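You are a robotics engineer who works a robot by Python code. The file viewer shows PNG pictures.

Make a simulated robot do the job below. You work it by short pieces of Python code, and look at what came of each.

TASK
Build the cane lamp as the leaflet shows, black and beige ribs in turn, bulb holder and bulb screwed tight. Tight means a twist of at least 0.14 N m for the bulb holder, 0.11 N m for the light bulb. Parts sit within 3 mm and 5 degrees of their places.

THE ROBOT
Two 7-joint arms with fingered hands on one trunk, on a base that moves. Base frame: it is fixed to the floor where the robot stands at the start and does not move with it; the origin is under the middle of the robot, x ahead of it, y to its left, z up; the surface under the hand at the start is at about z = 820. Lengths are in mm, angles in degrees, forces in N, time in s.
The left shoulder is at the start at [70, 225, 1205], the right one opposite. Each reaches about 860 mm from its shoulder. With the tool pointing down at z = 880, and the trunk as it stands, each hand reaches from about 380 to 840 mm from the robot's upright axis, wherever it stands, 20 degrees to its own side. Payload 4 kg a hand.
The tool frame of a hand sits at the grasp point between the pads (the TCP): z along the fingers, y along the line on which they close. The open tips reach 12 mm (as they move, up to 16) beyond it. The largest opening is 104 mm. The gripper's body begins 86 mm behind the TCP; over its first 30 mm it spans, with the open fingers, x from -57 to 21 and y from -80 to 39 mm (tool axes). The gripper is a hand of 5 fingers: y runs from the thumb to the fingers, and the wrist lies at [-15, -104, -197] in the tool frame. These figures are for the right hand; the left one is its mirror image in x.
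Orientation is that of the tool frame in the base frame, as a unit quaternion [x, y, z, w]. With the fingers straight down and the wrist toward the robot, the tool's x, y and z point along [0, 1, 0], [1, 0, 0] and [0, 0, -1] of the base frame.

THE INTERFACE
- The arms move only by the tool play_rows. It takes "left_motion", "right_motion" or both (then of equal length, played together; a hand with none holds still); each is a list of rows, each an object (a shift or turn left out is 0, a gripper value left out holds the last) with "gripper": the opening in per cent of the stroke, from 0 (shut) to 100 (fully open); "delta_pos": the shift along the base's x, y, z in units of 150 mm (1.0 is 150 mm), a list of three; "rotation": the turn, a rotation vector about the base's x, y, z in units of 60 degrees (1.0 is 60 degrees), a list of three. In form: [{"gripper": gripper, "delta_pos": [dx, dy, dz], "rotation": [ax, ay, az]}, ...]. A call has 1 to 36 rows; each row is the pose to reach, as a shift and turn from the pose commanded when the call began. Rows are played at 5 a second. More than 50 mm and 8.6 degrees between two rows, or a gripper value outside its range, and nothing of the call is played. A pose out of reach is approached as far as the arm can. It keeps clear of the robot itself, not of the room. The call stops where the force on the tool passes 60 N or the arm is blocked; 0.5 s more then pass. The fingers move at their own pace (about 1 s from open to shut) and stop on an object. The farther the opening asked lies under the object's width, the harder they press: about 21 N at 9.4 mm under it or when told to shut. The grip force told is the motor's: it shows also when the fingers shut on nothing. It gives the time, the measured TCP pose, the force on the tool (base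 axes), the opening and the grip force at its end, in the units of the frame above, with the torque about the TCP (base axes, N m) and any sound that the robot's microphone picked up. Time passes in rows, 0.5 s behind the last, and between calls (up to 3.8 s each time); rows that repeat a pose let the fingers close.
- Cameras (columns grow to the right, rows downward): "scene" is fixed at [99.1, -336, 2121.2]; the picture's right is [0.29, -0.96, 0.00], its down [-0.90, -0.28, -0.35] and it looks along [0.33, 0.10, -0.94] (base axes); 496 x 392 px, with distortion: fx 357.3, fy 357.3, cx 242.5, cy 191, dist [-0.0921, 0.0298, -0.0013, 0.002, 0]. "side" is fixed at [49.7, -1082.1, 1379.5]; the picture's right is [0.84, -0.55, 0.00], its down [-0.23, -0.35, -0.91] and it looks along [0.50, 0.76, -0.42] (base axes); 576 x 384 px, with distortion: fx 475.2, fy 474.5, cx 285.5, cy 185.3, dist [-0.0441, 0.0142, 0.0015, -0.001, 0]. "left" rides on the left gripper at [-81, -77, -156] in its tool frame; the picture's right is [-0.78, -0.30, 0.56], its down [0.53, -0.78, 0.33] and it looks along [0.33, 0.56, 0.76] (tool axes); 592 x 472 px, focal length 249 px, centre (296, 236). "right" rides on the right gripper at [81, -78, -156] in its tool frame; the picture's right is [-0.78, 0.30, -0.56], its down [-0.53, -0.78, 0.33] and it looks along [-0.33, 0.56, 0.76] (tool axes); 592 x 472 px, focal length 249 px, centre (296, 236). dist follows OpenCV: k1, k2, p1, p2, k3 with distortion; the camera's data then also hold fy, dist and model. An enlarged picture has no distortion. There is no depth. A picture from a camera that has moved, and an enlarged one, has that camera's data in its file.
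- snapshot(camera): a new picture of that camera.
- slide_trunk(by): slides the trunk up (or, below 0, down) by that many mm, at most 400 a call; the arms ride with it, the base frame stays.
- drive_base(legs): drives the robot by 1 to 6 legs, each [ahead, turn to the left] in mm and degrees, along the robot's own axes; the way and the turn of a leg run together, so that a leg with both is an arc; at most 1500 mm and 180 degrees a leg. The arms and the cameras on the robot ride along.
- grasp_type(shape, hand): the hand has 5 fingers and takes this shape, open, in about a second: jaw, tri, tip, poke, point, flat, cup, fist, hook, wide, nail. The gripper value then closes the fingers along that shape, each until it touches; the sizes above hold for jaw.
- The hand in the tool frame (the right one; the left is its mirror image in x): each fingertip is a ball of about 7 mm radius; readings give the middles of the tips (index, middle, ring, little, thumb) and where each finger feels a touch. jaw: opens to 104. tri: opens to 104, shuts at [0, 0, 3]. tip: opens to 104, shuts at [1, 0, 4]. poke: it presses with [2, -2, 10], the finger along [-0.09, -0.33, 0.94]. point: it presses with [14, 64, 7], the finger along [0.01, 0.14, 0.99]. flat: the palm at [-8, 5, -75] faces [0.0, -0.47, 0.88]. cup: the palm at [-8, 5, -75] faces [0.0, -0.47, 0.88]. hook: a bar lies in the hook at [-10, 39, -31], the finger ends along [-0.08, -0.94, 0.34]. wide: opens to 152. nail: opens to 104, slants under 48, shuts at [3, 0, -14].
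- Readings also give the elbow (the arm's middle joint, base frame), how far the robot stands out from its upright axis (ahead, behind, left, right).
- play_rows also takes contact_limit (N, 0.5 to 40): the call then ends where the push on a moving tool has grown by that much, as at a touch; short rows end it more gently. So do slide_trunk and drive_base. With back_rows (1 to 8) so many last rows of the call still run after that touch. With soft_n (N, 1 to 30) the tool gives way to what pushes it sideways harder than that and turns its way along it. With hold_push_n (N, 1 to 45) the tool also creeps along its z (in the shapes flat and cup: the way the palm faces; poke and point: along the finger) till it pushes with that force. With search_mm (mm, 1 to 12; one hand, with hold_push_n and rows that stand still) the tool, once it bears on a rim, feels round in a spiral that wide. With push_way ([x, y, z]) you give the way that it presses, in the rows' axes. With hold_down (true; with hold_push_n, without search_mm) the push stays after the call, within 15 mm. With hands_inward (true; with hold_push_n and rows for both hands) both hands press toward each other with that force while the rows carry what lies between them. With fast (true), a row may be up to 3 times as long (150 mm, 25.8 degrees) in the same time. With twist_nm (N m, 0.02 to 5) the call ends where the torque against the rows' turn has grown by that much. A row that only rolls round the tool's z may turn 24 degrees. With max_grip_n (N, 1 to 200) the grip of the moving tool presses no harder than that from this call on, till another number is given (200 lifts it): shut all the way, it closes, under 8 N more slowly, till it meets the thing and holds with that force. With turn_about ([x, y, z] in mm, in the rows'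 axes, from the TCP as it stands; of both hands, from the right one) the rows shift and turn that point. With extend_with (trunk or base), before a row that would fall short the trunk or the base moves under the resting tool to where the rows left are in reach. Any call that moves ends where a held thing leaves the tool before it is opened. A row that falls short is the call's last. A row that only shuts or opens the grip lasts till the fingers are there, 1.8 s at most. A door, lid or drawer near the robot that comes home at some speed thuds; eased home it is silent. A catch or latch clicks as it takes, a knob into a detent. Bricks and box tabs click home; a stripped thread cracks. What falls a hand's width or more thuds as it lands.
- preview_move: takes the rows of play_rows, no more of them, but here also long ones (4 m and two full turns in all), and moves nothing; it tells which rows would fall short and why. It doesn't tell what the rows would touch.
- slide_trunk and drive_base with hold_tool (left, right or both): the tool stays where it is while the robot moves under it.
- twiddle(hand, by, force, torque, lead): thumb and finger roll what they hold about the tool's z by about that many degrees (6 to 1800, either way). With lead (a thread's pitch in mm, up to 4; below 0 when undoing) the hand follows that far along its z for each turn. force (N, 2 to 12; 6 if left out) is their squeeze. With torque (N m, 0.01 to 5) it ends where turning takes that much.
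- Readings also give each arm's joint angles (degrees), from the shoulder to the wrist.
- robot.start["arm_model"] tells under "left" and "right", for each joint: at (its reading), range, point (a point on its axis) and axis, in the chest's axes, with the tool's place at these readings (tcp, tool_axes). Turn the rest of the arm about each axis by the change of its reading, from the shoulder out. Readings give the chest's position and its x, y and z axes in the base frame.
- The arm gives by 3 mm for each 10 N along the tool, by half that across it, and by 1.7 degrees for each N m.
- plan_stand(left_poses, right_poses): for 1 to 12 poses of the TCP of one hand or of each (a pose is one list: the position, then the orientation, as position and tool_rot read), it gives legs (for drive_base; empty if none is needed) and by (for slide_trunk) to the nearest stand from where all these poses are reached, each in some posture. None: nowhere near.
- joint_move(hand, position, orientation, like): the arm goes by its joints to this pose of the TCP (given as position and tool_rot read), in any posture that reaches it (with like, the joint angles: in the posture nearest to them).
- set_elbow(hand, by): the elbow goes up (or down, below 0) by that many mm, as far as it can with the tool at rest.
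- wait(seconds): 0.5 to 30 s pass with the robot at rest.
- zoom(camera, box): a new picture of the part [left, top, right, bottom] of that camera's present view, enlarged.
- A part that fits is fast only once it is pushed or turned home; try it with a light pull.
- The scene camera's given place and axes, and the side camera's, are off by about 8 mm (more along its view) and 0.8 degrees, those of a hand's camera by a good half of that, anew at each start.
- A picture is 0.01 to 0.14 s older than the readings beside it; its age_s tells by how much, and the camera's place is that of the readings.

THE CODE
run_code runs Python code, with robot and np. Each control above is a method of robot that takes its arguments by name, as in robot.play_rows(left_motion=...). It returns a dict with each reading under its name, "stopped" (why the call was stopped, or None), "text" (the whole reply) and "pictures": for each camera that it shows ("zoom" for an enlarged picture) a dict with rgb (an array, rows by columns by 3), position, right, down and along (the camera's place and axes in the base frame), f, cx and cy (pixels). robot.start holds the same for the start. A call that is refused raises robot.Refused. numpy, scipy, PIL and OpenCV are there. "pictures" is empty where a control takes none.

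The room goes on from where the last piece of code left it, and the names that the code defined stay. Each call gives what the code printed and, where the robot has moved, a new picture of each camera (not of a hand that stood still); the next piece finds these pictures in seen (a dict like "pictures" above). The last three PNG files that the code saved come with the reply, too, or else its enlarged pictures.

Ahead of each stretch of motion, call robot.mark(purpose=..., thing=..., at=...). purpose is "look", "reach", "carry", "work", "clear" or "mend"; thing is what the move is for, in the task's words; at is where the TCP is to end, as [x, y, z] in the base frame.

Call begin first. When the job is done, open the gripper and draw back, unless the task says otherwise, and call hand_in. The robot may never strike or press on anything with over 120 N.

Request:
begin()

```text
The code runs in /workdir/runs/start0.
time: 0.0
left_position: [562.5, -25.6, 1125.2]
left_tool_rot: [0.707, 0.707, 0.0, 0.0]
left_wrist_force: [0.7, -0.6, -0.2]
left_moment: [0.01, -0.06, 0.01]
left_grip_width: 103.6
left_grasp_force: 0.0
left_shape: jaw
left_fingertips: [[-5.7, 58.6, 3.0], [12.0, 58.7, 3.2], [28.0, 60.4, 0.1], [43.2, 57.0, -19.1], [0.6, -59.2, 3.1]]
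left_joint angles: [83.6, 8.7, -61.0, 93.2, 45.9, -107.4, 66.1]
left_elbow: [398.3, 260.1, 1175.9]
right_position: [373.6, -484.0, 1100.1]
right_tool_rot: [0.707, 0.707, 0.0, -0.001]
right_wrist_force: [-0.5, 0.1, 0.0]
right_moment: [0.03, 0.02, 0.0]
right_grip_width: 103.4
right_grasp_force: 0.0
right_shape: jaw
right_fingertips: [[5.9, 57.6, 2.8], [-11.8, 59.4, 4.1], [-28.0, 59.2, 0.3], [-42.7, 56.8, -19.6], [0.2, -59.0, 2.0]]
right_joint angles: [-8.4, 62.8, 51.8, 121.0, 75.2, -102.0, 8.8]
right_elbow: [62.1, -526.5, 1069.0]
trunk travel left (down, up): [-700.0, 240.0]
robot x, y, heading: [2.6, 0.1, 0.2]
stands out: [638.0, 270.0, 325.0, 593.0]
chest position: [0.5, 0.6, 1205.1]
chest axes: [[1.0, 0.0, -0.0002], [0.0, 1.0, 0.0002], [0.0002, -0.0002, 1.0]]
at 0 s; pictures: scene, right, left, side
```

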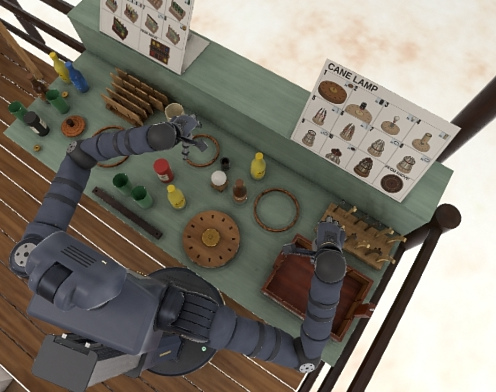

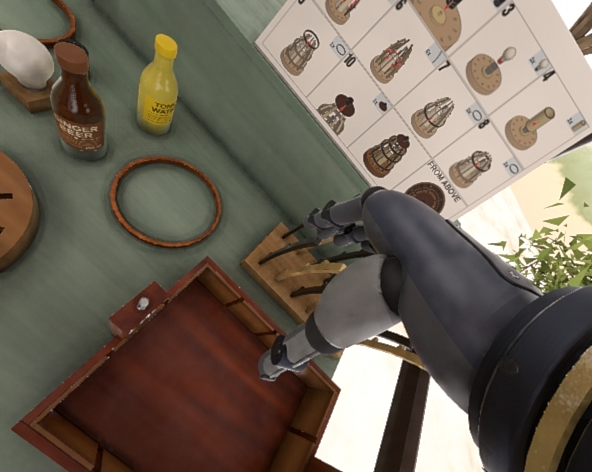

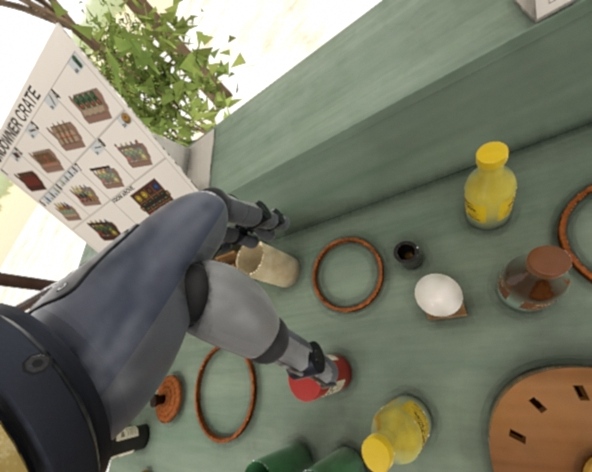

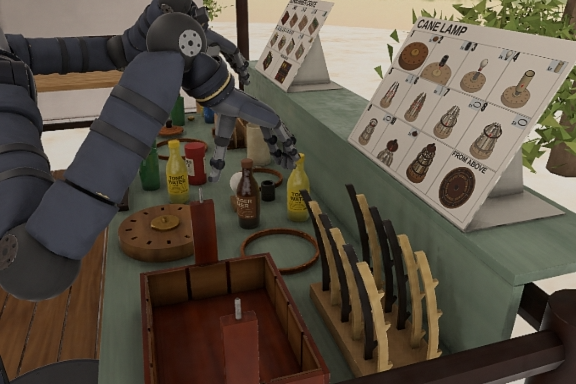

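```python
from PIL import Image
import cv2, json
def save(pic,name,scale=1):
    im=Image.fromarray(np.asarray(pic['rgb']).astype('uint8'))
    if scale!=1: im=im.resize((int(im.width*scale),int(im.height*scale)),Image.LANCZOS)
    im.save(name)
print(robot.start.keys())
r=robot.zoom(camera='scene',box=[285,50,465,210]); save(r['pictures']['zoom'],'z1.png'); print(r['text']); print({k:v for k,v in r['pictures']['zoom'].items() if k!='rgb'}, r['pictures']['zoom']['rgb'].shape)
r=robot.zoom(camera='side',box=[340,10,570,235]); save(r['pictures']['zoom'],'z2.png')
r=robot.zoom(camera='right',box=[250,0,592,230]); save(r['pictures']['zoom'],'z3.png')
```

```text
dict_keys(['stopped', 'text', 'time', 'left_position', 'left_tool_rot', 'left_wrist_force', 'left_moment', 'left_grip_width', 'left_grasp_force', 'left_shape', 'left_fingertips', 'left_joint angles', 'left_elbow', 'right_position', 'right_tool_rot', 'right_wrist_force', 'right_moment', 'right_grip_width', 'right_grasp_force', 'right_shape', 'right_fingertips', 'right_joint angles', 'right_elbow', 'trunk travel left (down, up)', 'robot x, y, heading', 'stands out', 'chest position', 'chest axes', 'pictures', 'arm_model'])
2.33 times; it has an f, cx and cy of its own
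{'position': array([  99.1, -336. , 2121.2]), 'right': array([ 0.2945, -0.9557,  0.    ]), 'down': array([-0.8961, -0.2761, -0.3476]), 'along': array([ 0.3322,  0.1023, -0.9377]), 'f': 832.7, 'cx': -71.2, 'cy': 341.6, 'age_s': 0.119} (388, 496, 3)
at 0 s; pictures: z1.png, z2.png, z3.png
```

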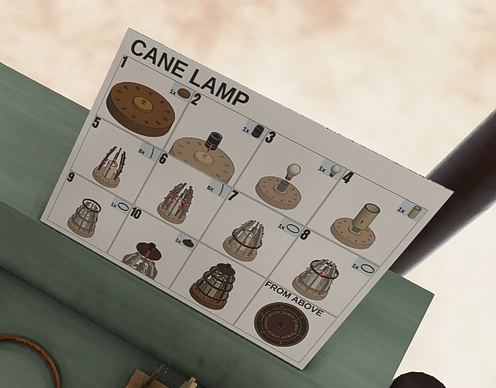

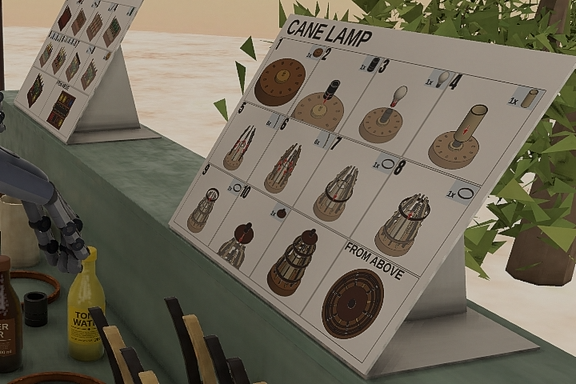

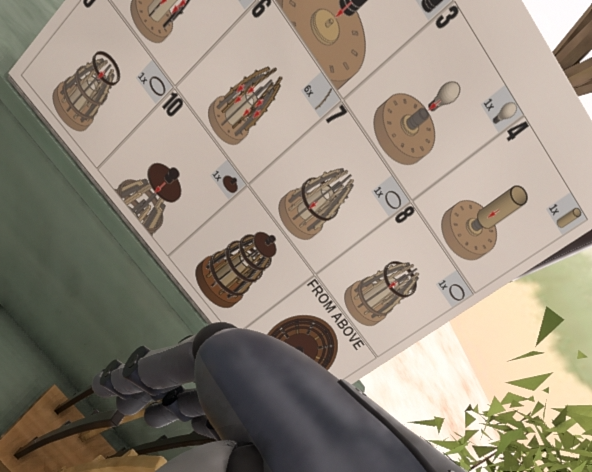

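```python
def zoom(cam,box,name=None,scale=1):
    r=robot.zoom(camera=cam,box=[int(b) for b in box]); p=r['pictures']['zoom']
    if name: save(p,name,scale)
    return p
a=zoom('side',[385,35,481,99]); b=zoom('side',[455,45,551,109])
c=zoom('side',[370,68,466,132]); d=zoom('side',[425,90,521,154])
def tile(ps,cols,name,scale=1):
    ims=[np.asarray(p['rgb'] if isinstance(p,dict) else p) for p in ps]
    h=max(i.shape[0] for i in ims); w=max(i.shape[1] for i in ims)
    rows=(len(ims)+cols-1)//cols
    out=np.zeros((rows*h,cols*w,3),'uint8')
    for k,i in enumerate(ims):
        out[(k//cols)*h:(k//cols)*h+i.shape[0],(k%cols)*w:(k%cols)*w+i.shape[1]]=i
    im=Image.fromarray(out)
    if scale!=1: im=im.resize((int(im.width*scale),int(im.height*scale)),Image.LANCZOS)
    im.save(name)
tile([a,b,c,d],2,'z1.png')
a=zoom('side',[350,108,446,172]); b=zoom('side',[385,130,481,194])
c=zoom('side',[420,150,516,214]); d=zoom('scene',[320,95,403,160])
tile([a,b,c,d],2,'z2.png')
a=zoom('right',[370,0,470,80]); b=zoom('right',[340,20,440,100])
c=zoom('right',[380,75,480,155]); d=zoom('right',[430,125,530,205])
e=zoom('right',[260,10,360,90]); f=zoom('right',[300,75,400,155])
tile([a,b,c,d,e,f],3,'z3.png')
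```

```text
at 0 s; pictures: z1.png, z2.png, z3.png
```

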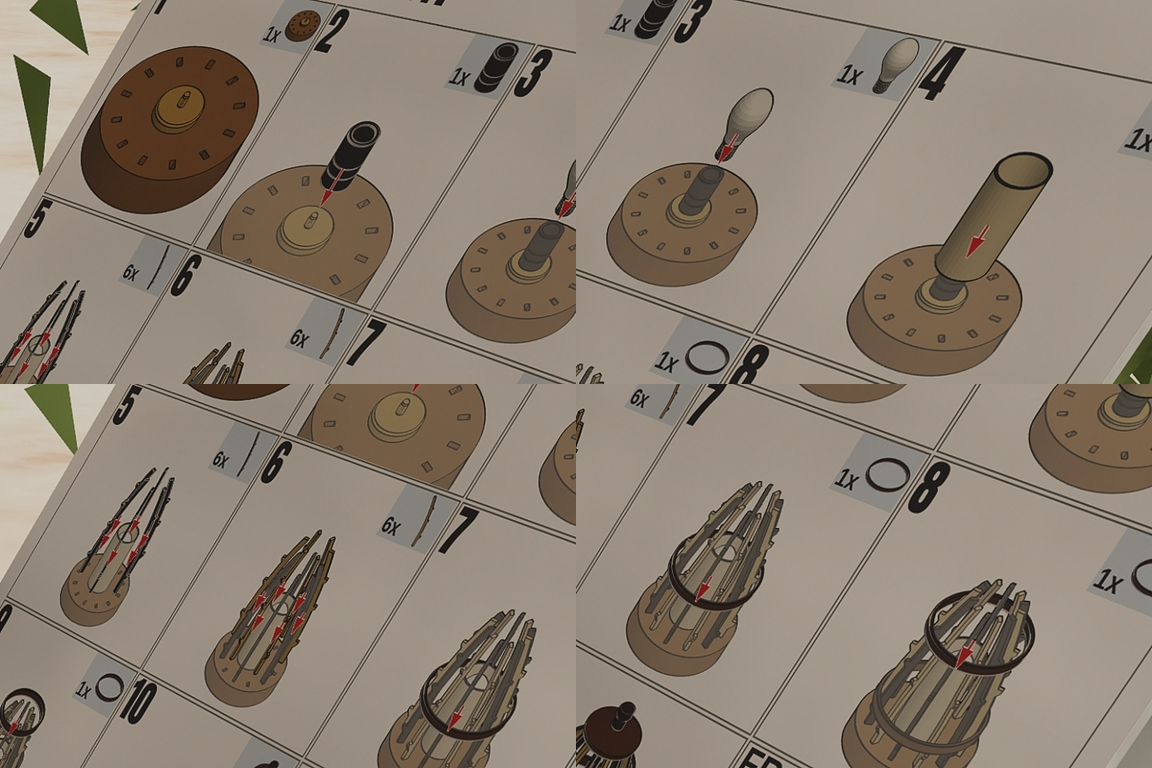

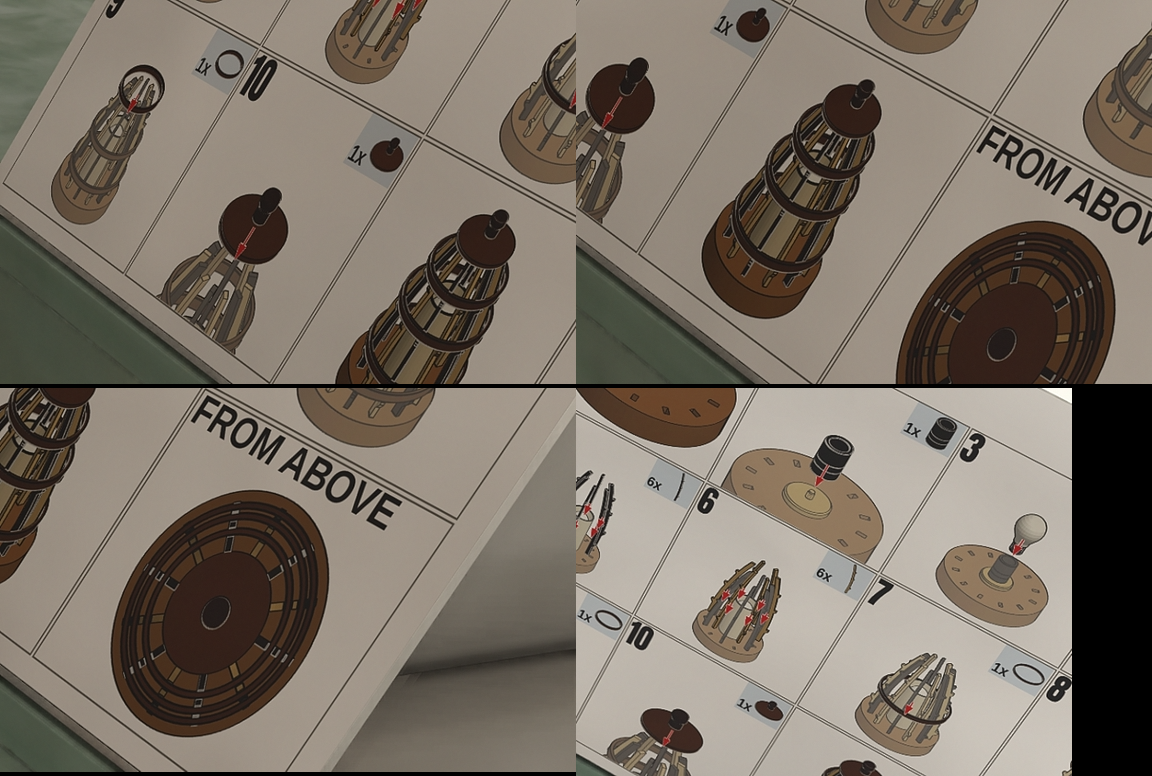

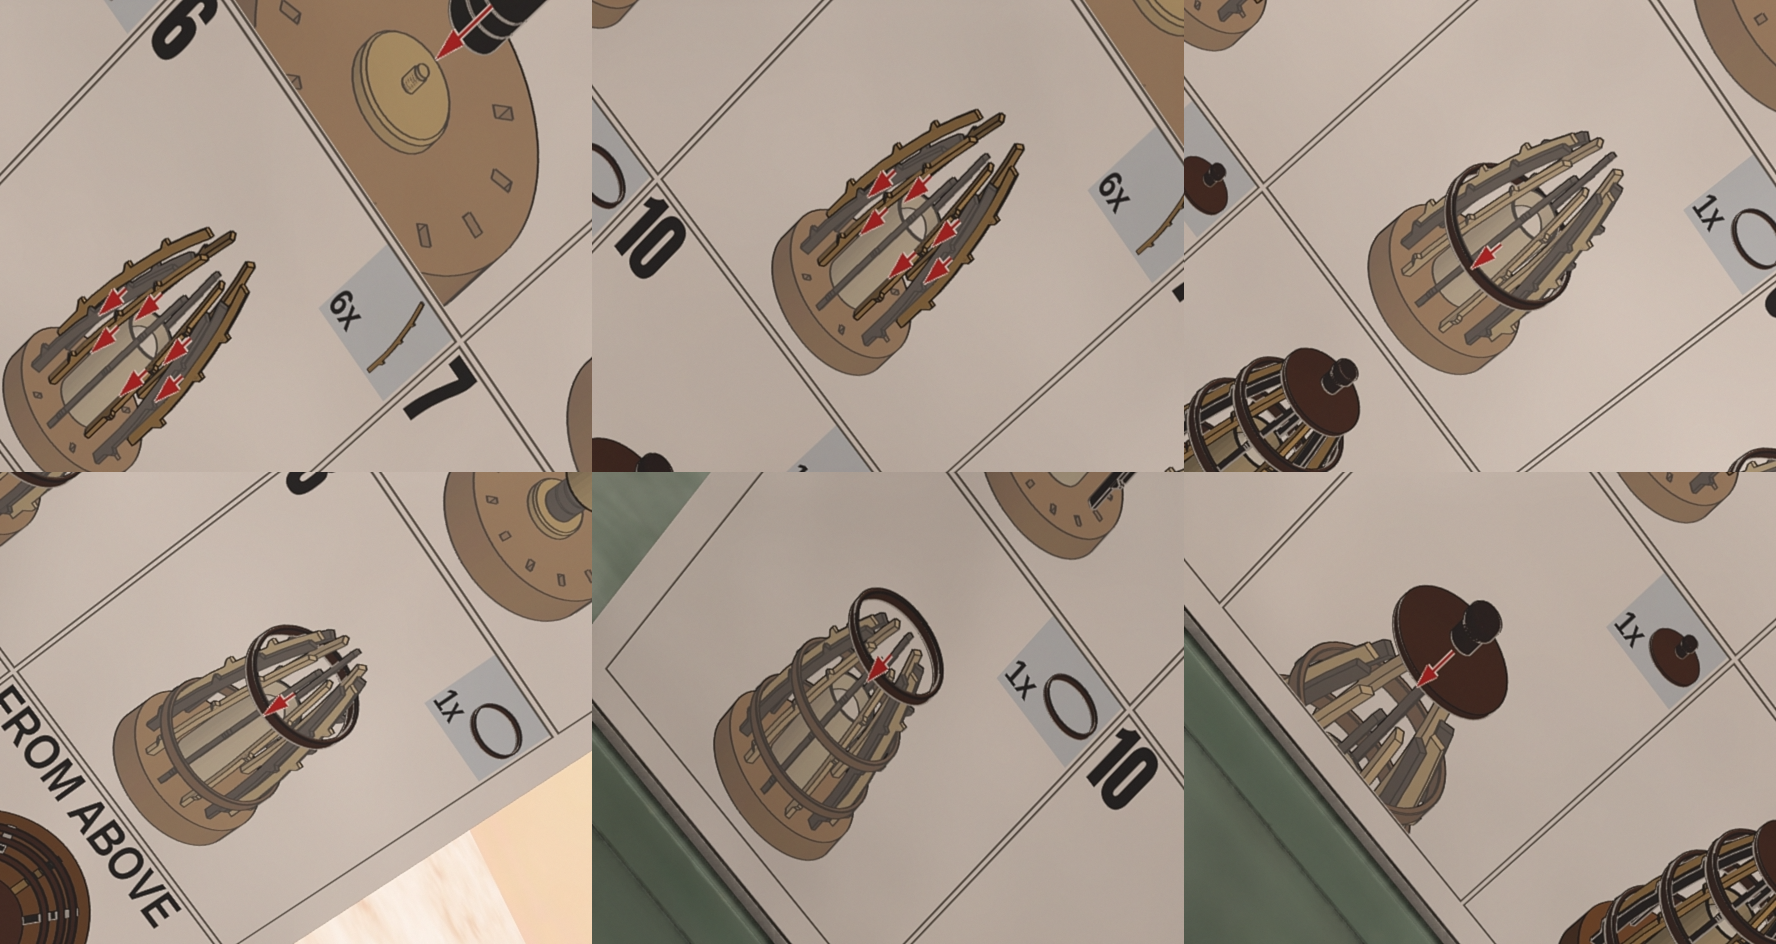

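```python
p1=zoom('scene',[10,60,210,218]); p2=zoom('scene',[150,110,310,280]); p3=zoom('scene',[260,170,420,330])
save(p1,'z1.png',2); save(p2,'z2.png',2); save(p3,'z3.png',2)
```

```text
at 0 s; pictures: z1.png, z2.png, z3.png
```

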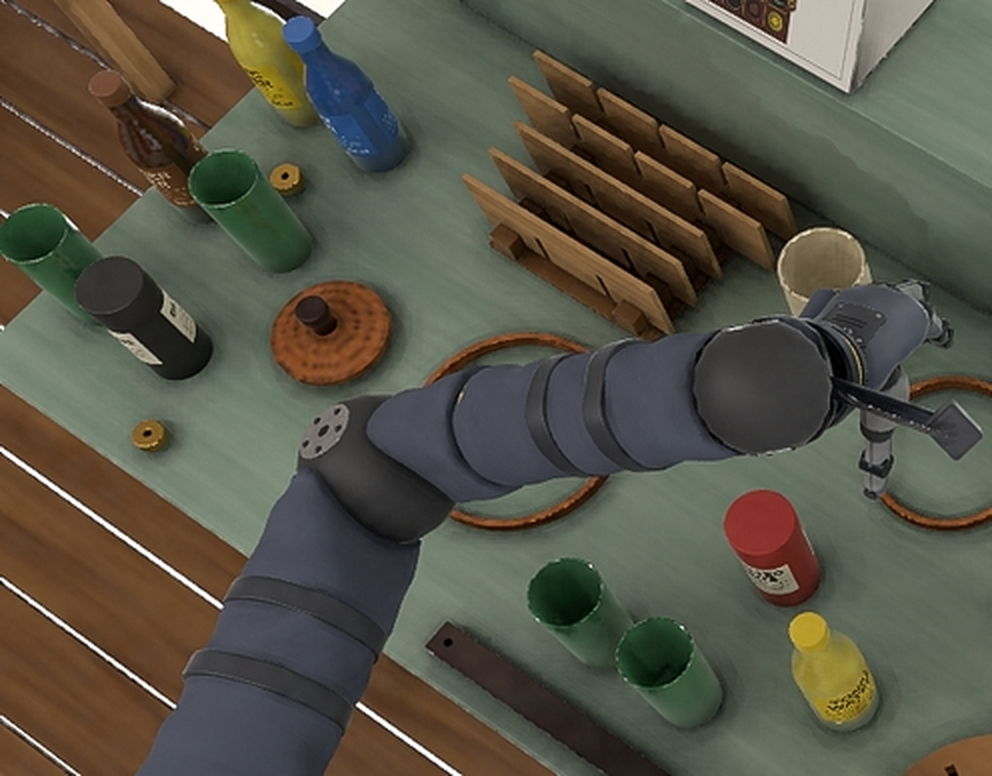

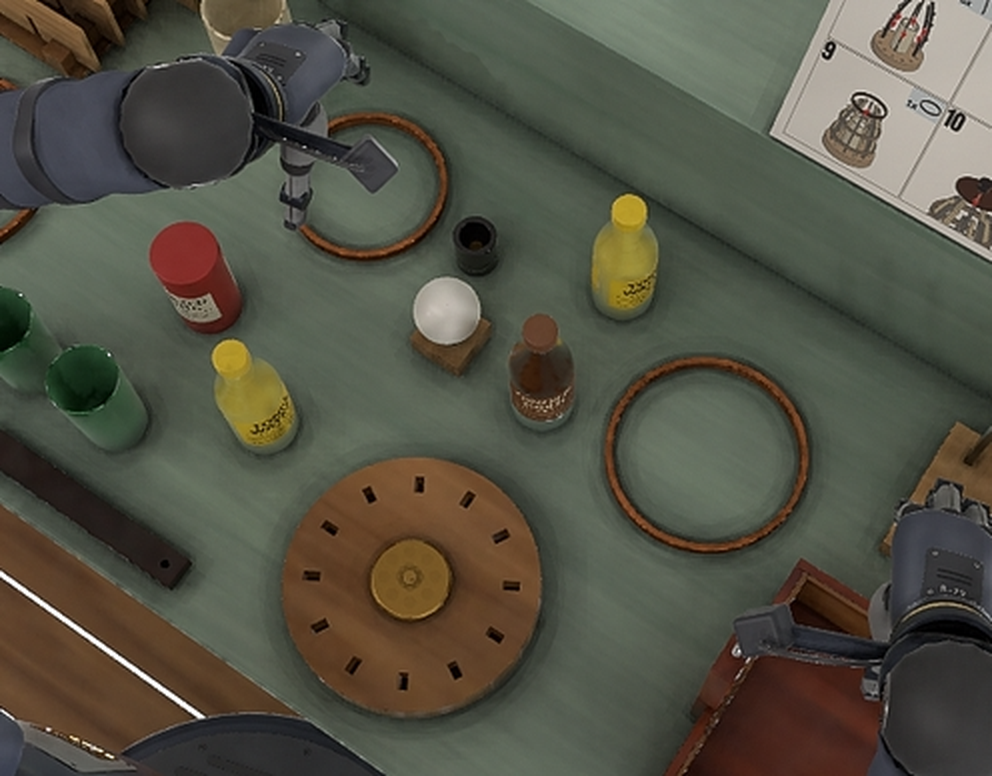

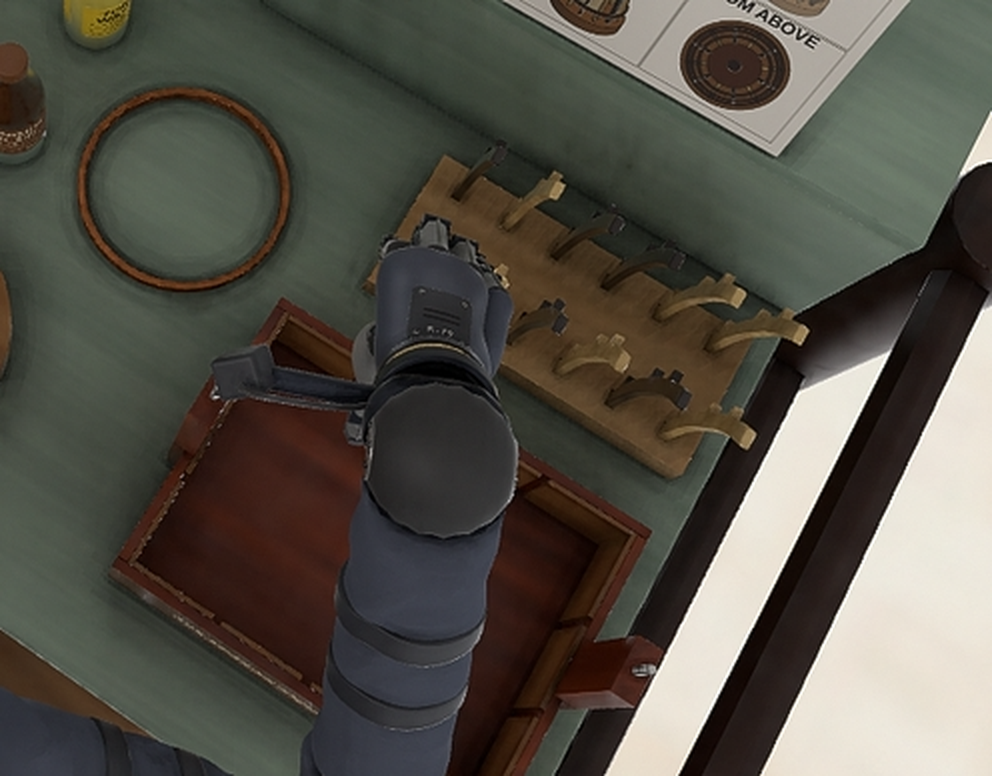

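```python
p1=zoom('side',[285,170,465,384]); p2=zoom('side',[110,120,320,280]); p3=zoom('left',[380,215,520,330])
save(p1,'z1.png',2); save(p2,'z2.png',2); save(p3,'z3.png',2)
print(json.dumps(robot.start['arm_model'],default=lambda o:np.asarray(o).tolist()))
for k,p in robot.start['pictures'].items(): print(k,{a:b for a,b in p.items() if a!='rgb'})
```

```text
{"left": {"at": [83.57, 8.66, -61.03, 93.24, 45.92, -107.41, 66.06], "range": [[-66.0, 170.0], [-23.0, 147.0], [-147.0, 147.0], [2.0, 144.0], [-164.0, 164.0], [-115.0, 115.0], [-172.0, 172.0]], "point": [[69.8, 155.2, 0.0], [69.8, 225.2, 0.0], [167.1, 240.1, -10.9], [397.7, 257.6, -27.1], [430.3, 173.1, 18.0], [457.6, -10.7, 117.6], [490.7, -10.7, 73.7]], "axis": [[0.0, -1.0, 0.0002], [0.1118, 0.0002, 0.9937], [-0.9824, -0.1505, 0.1106], [-0.0254, -0.4789, -0.8775], [-0.1292, 0.872, -0.4722], [-0.7298, -0.406, -0.55], [-0.6019, 0.0001, 0.7986]], "slides": [false, false, false, false, false, false, false], "tcp": [562.0, -25.7, -79.7], "tool_axes": [[-0.0001, 1.0, -0.0002], [1.0, 0.0001, 0.0001], [0.0001, -0.0002, -1.0]]}, "right": {"at": [-8.43, 62.77, 51.81, 121.0, 75.25, -102.0, 8.81], "range": [[-66.0, 170.0], [-23.0, 147.0], [-147.0, 147.0], [2.0, 144.0], [-164.0, 164.0], [-115.0, 115.0], [-172.0, 172.0]], "point": [[69.8, -154.8, 0.1], [69.8, -224.8, 0.1], [63.2, -312.8, -44.7], [62.0, -525.4, -137.1], [132.3, -529.5, -64.5], [268.6, -497.9, 93.2], [301.7, -497.9, 49.3]], "axis": [[0.0, -1.0, 0.0002], [-0.9892, 0.0, 0.1465], [-0.067, -0.8893, -0.4524], [-0.697, -0.2827, 0.659], [0.6465, 0.1498, 0.748], [0.1225, -0.9882, 0.0921], [0.6021, 0.0003, -0.7984]], "slides": [false, false, false, false, false, false, false], "tcp": [373.1, -482.9, -104.0], "tool_axes": [[-0.0003, 1.0, 0.0001], [1.0, 0.0003, 0.0003],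 [0.0003, 0.0001, -1.0]]}}
scene {'position': array([  99.1, -336. , 2121.2]), 'right': array([ 0.2945, -0.9557,  0.    ]), 'down': array([-0.8961, -0.2761, -0.3476]), 'along': array([ 0.3322,  0.1023, -0.9377]), 'f': 357.3, 'cx': 242.5, 'cy': 191.0, 'fy': 357.3, 'dist': array([-0.0921,  0.0298, -0.0013,  0.002 ,  0.    ]), 'model': 'radial', 'age_s': 0.119}
right {'position': array([ 296.1, -402.1, 1256. ]), 'right': array([ 0.2971, -0.7757,  0.5567]), 'down': array([-0.7762, -0.5357, -0.3324]), 'along': array([ 0.5562, -0.3334, -0.7613]), 'f': 249.1, 'cx': 296.0, 'cy': 236.0, 'age_s': 0.035}
left {'position': array([ 484.9, -107.6, 1280.5]), 'right': array([-0.2949, -0.776 , -0.5575]), 'down': array([-0.7763,  0.5347, -0.3338]), 'along': array([ 0.5571,  0.3344, -0.7602]), 'f': 249.1, 'cx': 296.0, 'cy': 236.0, 'age_s': 0.028}
side {'position': array([   49.7, -1082.1,  1379.5]), 'right': array([ 0.8361, -0.5485,  0.    ]), 'down': array([-0.231 , -0.3522, -0.907 ]), 'along': array([ 0.4975,  0.7584, -0.4212]), 'f': 475.2, 'cx': 285.5, 'cy': 185.3, 'fy': 474.5, 'dist': array([-0.0441,  0.0142,  0.0015, -0.001 ,  0.    ]), 'model': 'radial', 'age_s': 0.108}
at 0 s; pictures: z1.png, z2.png, z3.png
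```

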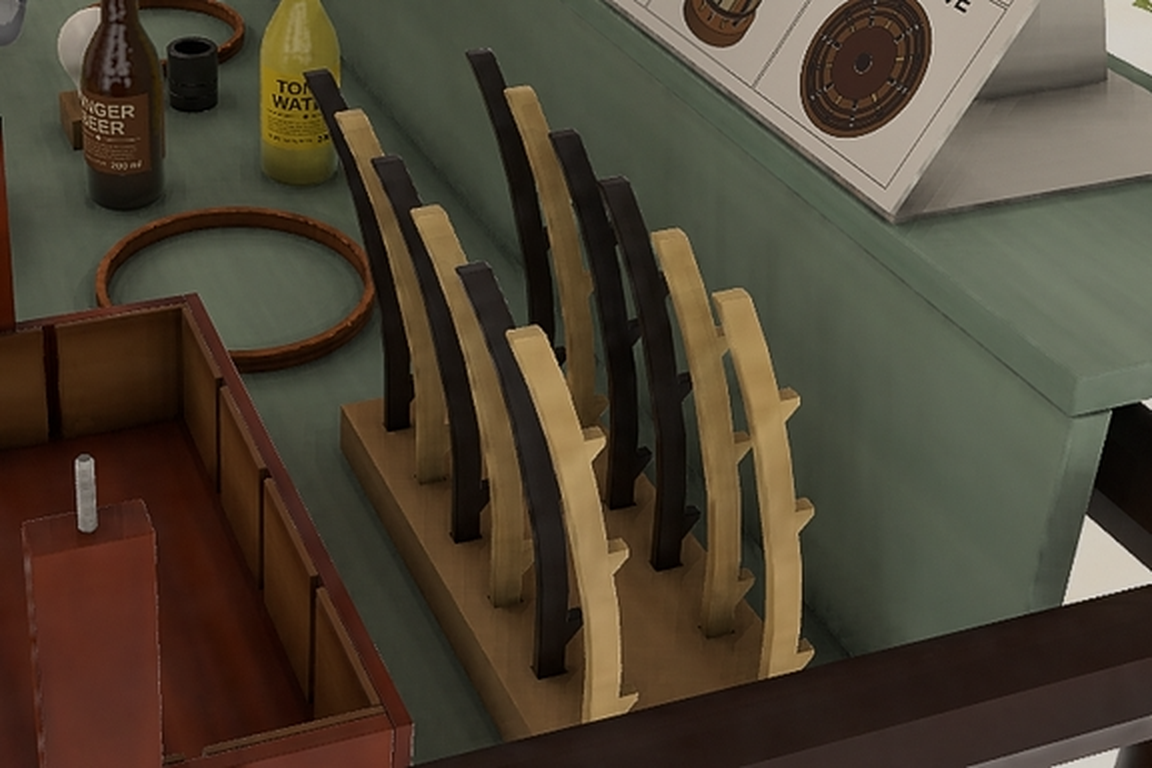

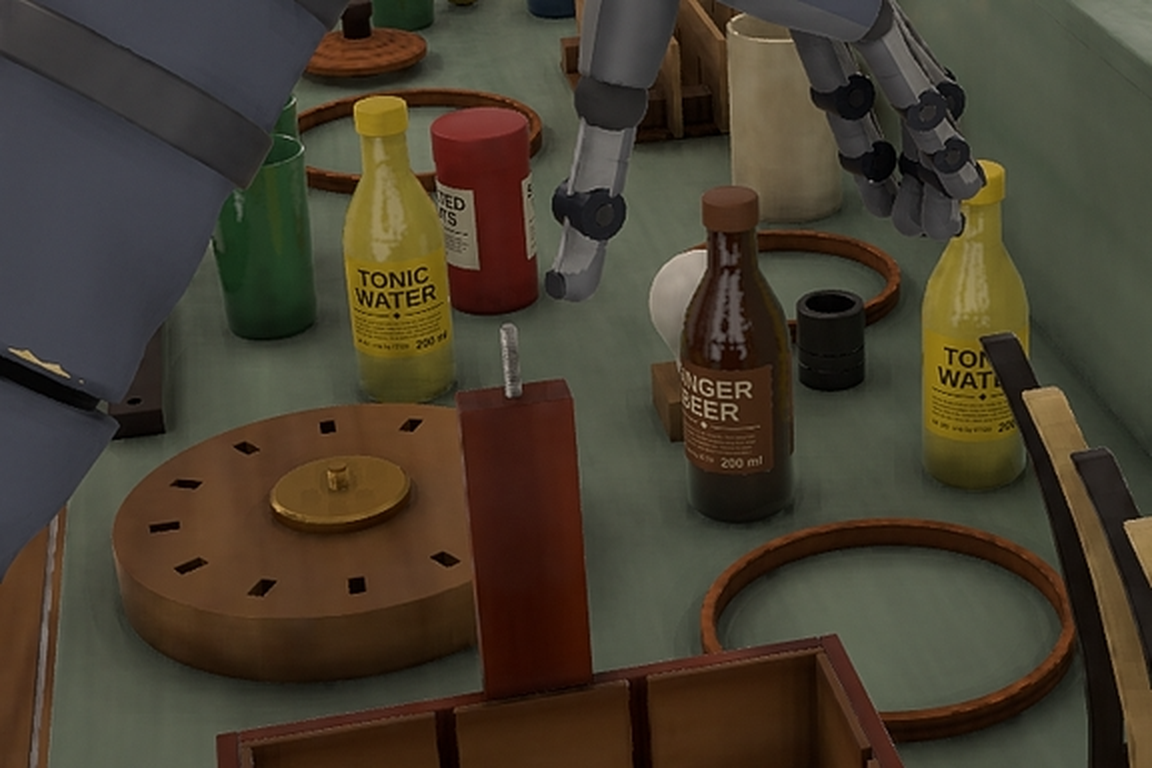

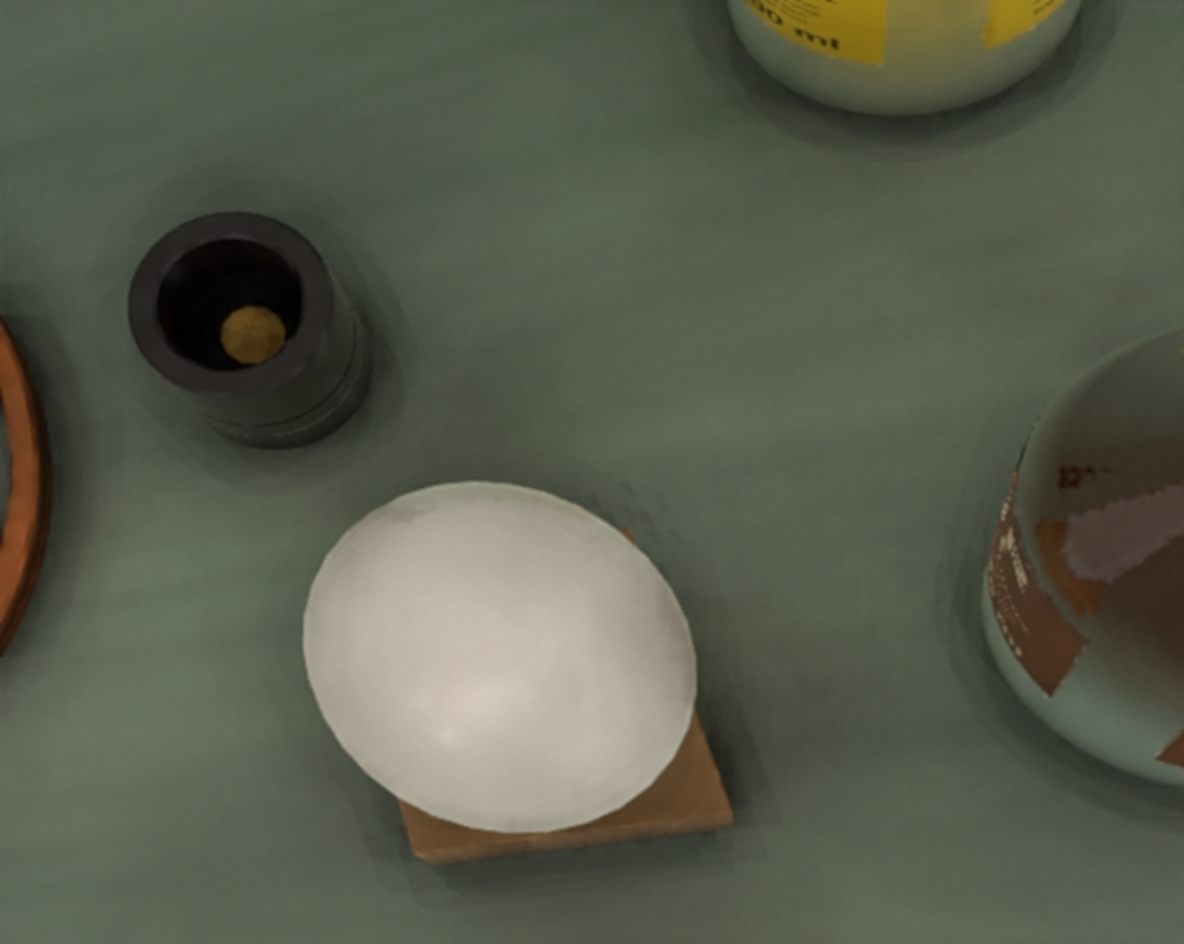

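```python
from scipy.spatial.transform import Rotation as Rot
from scipy.optimize import least_squares
np.set_printoptions(precision=2,suppress=True,linewidth=160)
import pickle,os
P={}
def Z(key,cam,box,name=None,scale=1):
    p=zoom(cam,box,name,scale); p=dict(p); p['cam']=cam; P[key]=p; return p
Z('s_base','scene',[170,206,253,272],'z1.png',2)
Z('d_base','side',[113,198,209,262],'z2.png',2)
Z('l_base','left',[480,362,592,472],'z3.png',2)
for k in P: print(k,P[k]['rgb'].shape,P[k]['f'],P[k]['cx'],P[k]['cy'])
```

```text
s_base (388, 496, 3) 2072.4 430.0 -87.1
d_base (384, 576, 3) 2827.6 1031.4 -75.4
l_base (472, 592, 3) 1068.7 -678.1 -540.7
at 0 s; pictures: z1.png, z2.png, z3.png
```

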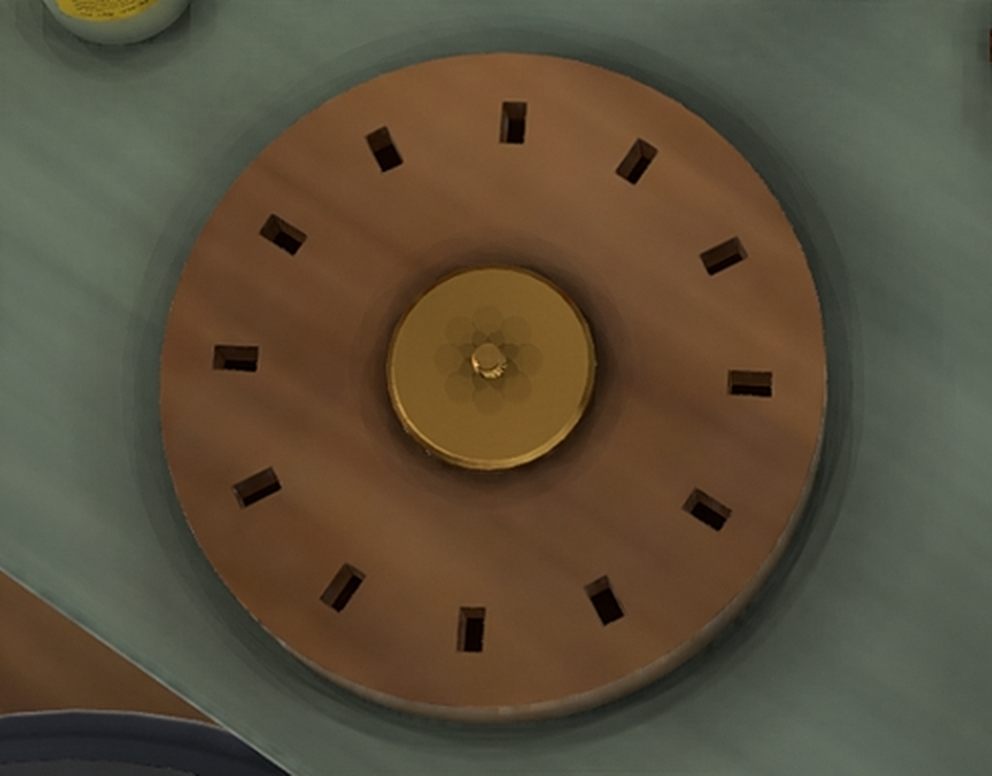

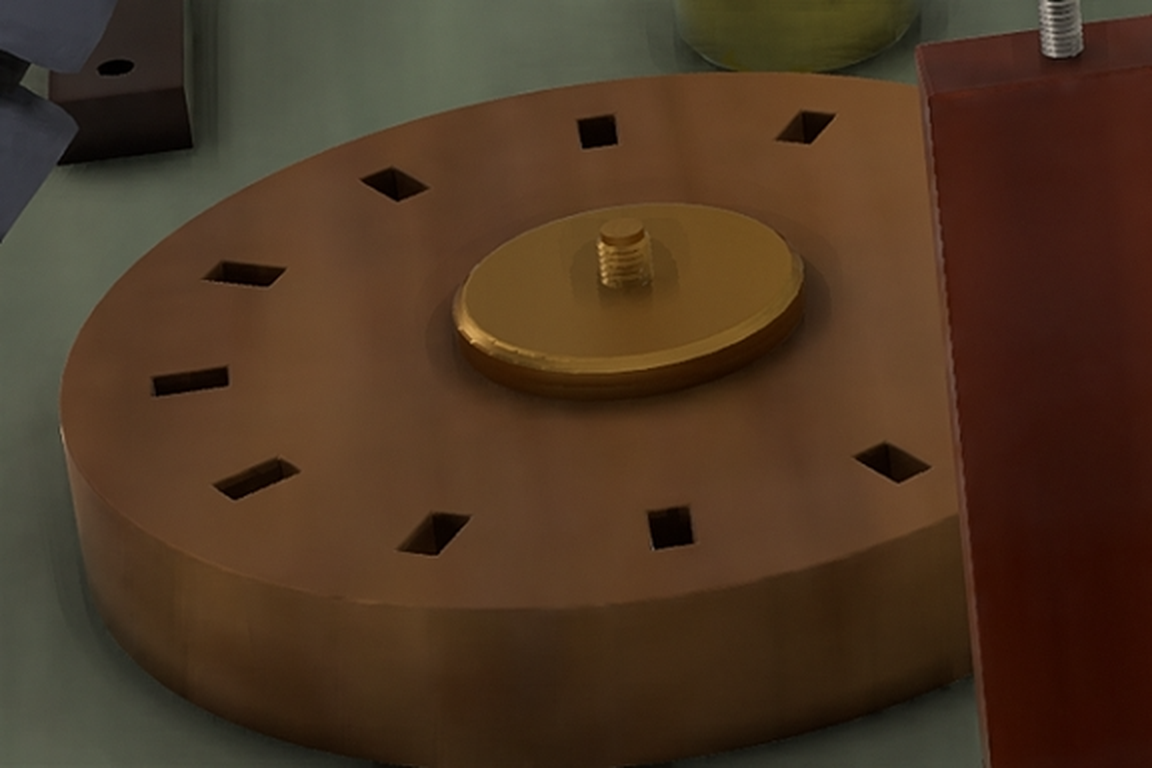

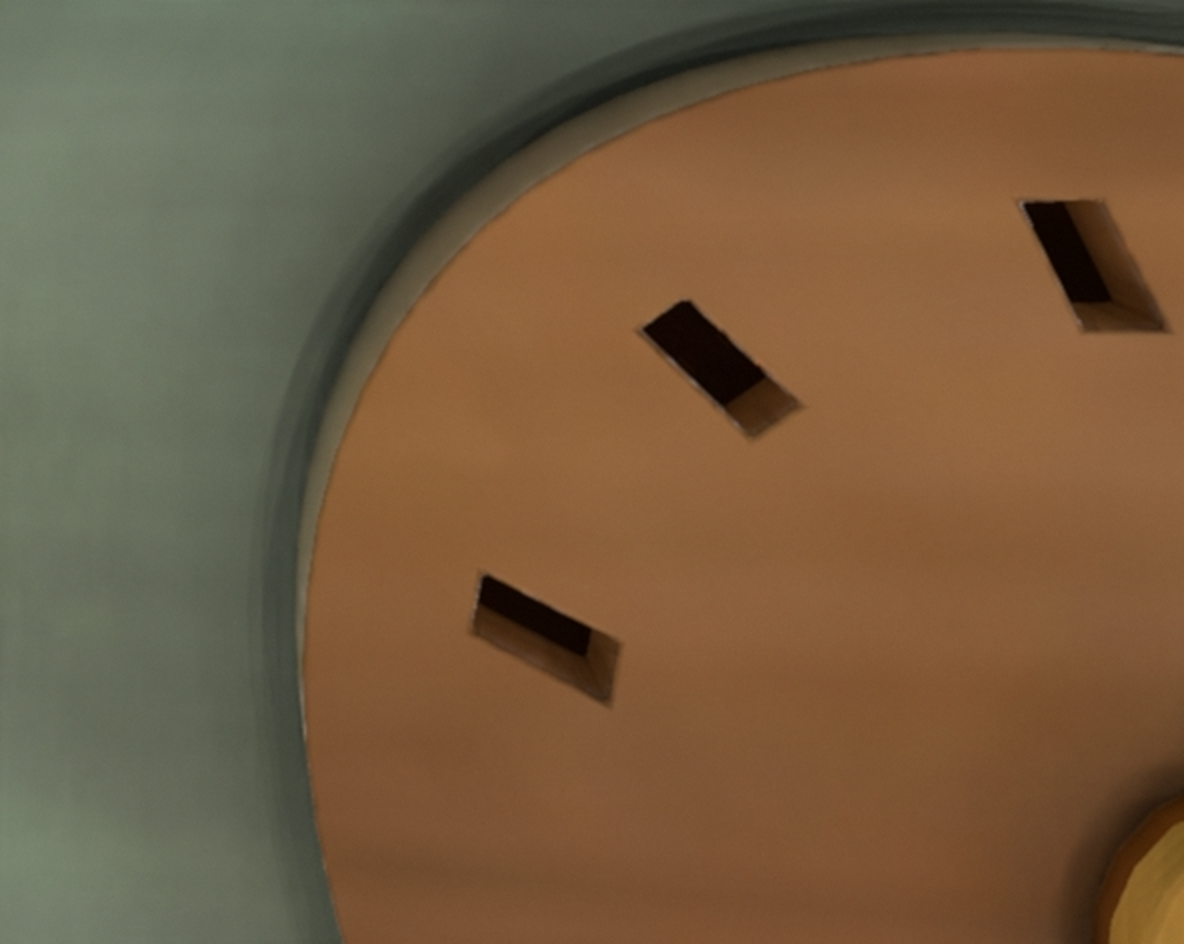

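```python
CAL={c:np.zeros(6) for c in ['scene','side','left','right']}  # rotvec(rad, cam frame), shift (mm, cam frame)
def campose(p,cal=None):
    c=(CAL if cal is None else cal)[p['cam']]
    R0=np.array([p['right'],p['down'],p['along']],float).T
    U,_,Vt=np.linalg.svd(R0); R0=U@Vt
    return R0@Rot.from_rotvec(c[:3]).as_matrix(), np.asarray(p['position'],float)+R0@c[3:]
def norm_uv(p,uv):
    uv=np.atleast_2d(np.asarray(uv,float))
    if p.get('dist') is not None:
        K=np.array([[p['f'],0,p['cx']],[0,p.get('fy',p['f']),p['cy']],[0,0,1]])
        return cv2.undistortPoints(uv.reshape(-1,1,2),K,np.asarray(p['dist'],float)).reshape(-1,2)
    return np.c_[(uv[:,0]-p['cx'])/p['f'],(uv[:,1]-p['cy'])/p['f']]
def ray(p,uv,cal=None):
    R,t=campose(p,cal); n=norm_uv(p,uv); d=np.c_[n,np.ones(len(n))]@R.T
    return t,d/np.linalg.norm(d,axis=1)[:,None]
def onz(p,uv,z,cal=None):
    t,d=ray(p,uv,cal); X=t+d*((z-t[2])/d[:,2])[:,None]
    return X[0] if np.ndim(uv)==1 else X
def proj(p,X,cal=None):
    R,t=campose(p,cal); Y=(np.atleast_2d(X)-t)@R; x=Y[:,0]/Y[:,2]; y=Y[:,1]/Y[:,2]
    if p.get('dist') is not None:
        k1,k2,p1,p2,k3=p['dist']; r2=x*x+y*y; s=1+k1*r2+k2*r2**2+k3*r2**3
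        x,y=x*s+2*p1*x*y+p2*(r2+2*x*x), y*s+p1*(r2+2*y*y)+2*p2*x*y
    uv=np.c_[x*p['f']+p['cx'],y*p.get('fy',p['f'])+p['cy']]
    return uv[0] if np.ndim(X)==1 else uv
def tri(obs,cal=None):
    A=np.zeros((3,3));b=np.zeros(3);L=[]
    for p,uv in obs:
        t,d=ray(p,uv,cal); d=d[0]; M=np.eye(3)-np.outer(d,d); A+=M;b+=M@t;L.append((M,t))
    X=np.linalg.solve(A,b); return X,np.array([np.linalg.norm(M@(X-t)) for M,t in L])
for c in CAL:
    p=dict(robot.start['pictures'][c]); p['cam']=c; P['0'+c]=p
print(tri([(P['s_base'],(487/2,356/2)),(P['d_base'],(622/2,231/2))]))
sl_s=np.array([(513,122),(636,161),(723,256),(750,383),(707,509),(604,600),(471,629),(342,588),(256,487),(235,358),(283,234),(384,149)])/2
sl_d=np.array([(598,131),(806,127),(892,463),(670,527),(434,534),(257,479),(190,381),(245,274),(394,184)])/2
X=onz(P['s_base'],sl_s,855); print(X, X.mean(0), np.linalg.norm(X-X.mean(0),axis=1))
X=onz(P['d_base'],sl_d,855); print(X)
print(onz(P['l_base'],np.array([(546,638),(720,368),(1094,265)])/2,855))
```

```text
(array([ 342.21, -138.93,  859.19]), array([2.41, 2.41]))
[[ 419.42 -122.09  855.  ]
 [ 418.74 -163.4   855.  ]
 [ 397.46 -199.13  855.  ]
 [ 361.38 -219.5   855.  ]
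 [ 320.04 -218.8   855.  ]
 [ 284.27 -197.35  855.  ]
 [ 264.02 -161.49  855.  ]
 [ 264.2  -119.83  855.  ]
 [ 285.66  -84.13  855.  ]
 [ 321.74  -64.04  855.  ]
 [ 363.49  -64.79  855.  ]
 [ 398.98  -85.91  855.  ]] [ 341.62 -141.7   855.  ] [80.24 80.12 80.1  80.26 80.06 79.91 80.08 80.44 80.29 80.17 79.97 80.02]
[[ 352.67  -89.19  855.  ]
 [ 387.91 -110.26  855.  ]
 [ 351.81 -240.59  855.  ]
 [ 310.88 -239.52  855.  ]
 [ 275.58 -219.12  855.  ]
 [ 255.37 -183.86  855.  ]
 [ 255.64 -142.94  855.  ]
 [ 276.26 -108.58  855.  ]
 [ 311.54  -88.76  855.  ]]
[[ 392.86  -86.98  855.  ]
 [ 413.68 -123.43  855.  ]
 [ 413.53 -165.34  855.  ]]
at 0 s; pictures: none, as the robot has not moved
```

```python
from PIL import ImageDraw
def grid(p,name=None,scale=2,step=50,marks=None,bright=1.0):
    a=np.asarray(p['rgb']).astype(float)
    if bright!=1.0: a=255*(a/255)**(1/bright)
    im=Image.fromarray(a.clip(0,255).astype('uint8')).resize((int(a.shape[1]*scale),int(a.shape[0]*scale)),Image.LANCZOS)
    d=ImageDraw.Draw(im)
    if marks is not None:
        for m in marks:
            col=(255,0,0)
            if isinstance(m,tuple): m,col=m
            for u in np.atleast_2d(m):
                x,y=u*scale; d.ellipse([x-1.5,y-1.5,x+1.5,y+1.5],fill=col)
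    if name: im.save(name)
    return np.asarray(im)
Z('s_rack','scene',[322,188,412,270]); grid(P['s_rack'],'z1.png',2.5,bright=1.4)
Z('d_rackA','side',[290,175,410,270]); grid(P['d_rackA'],'z2.png',2,bright=1.5)
Z('d_rackB','side',[300,255,450,384]); grid(P['d_rackB'],'z3.png',2,bright=1.5)
```

```text
at 0 s; pictures: z1.png, z2.png, z3.png
```

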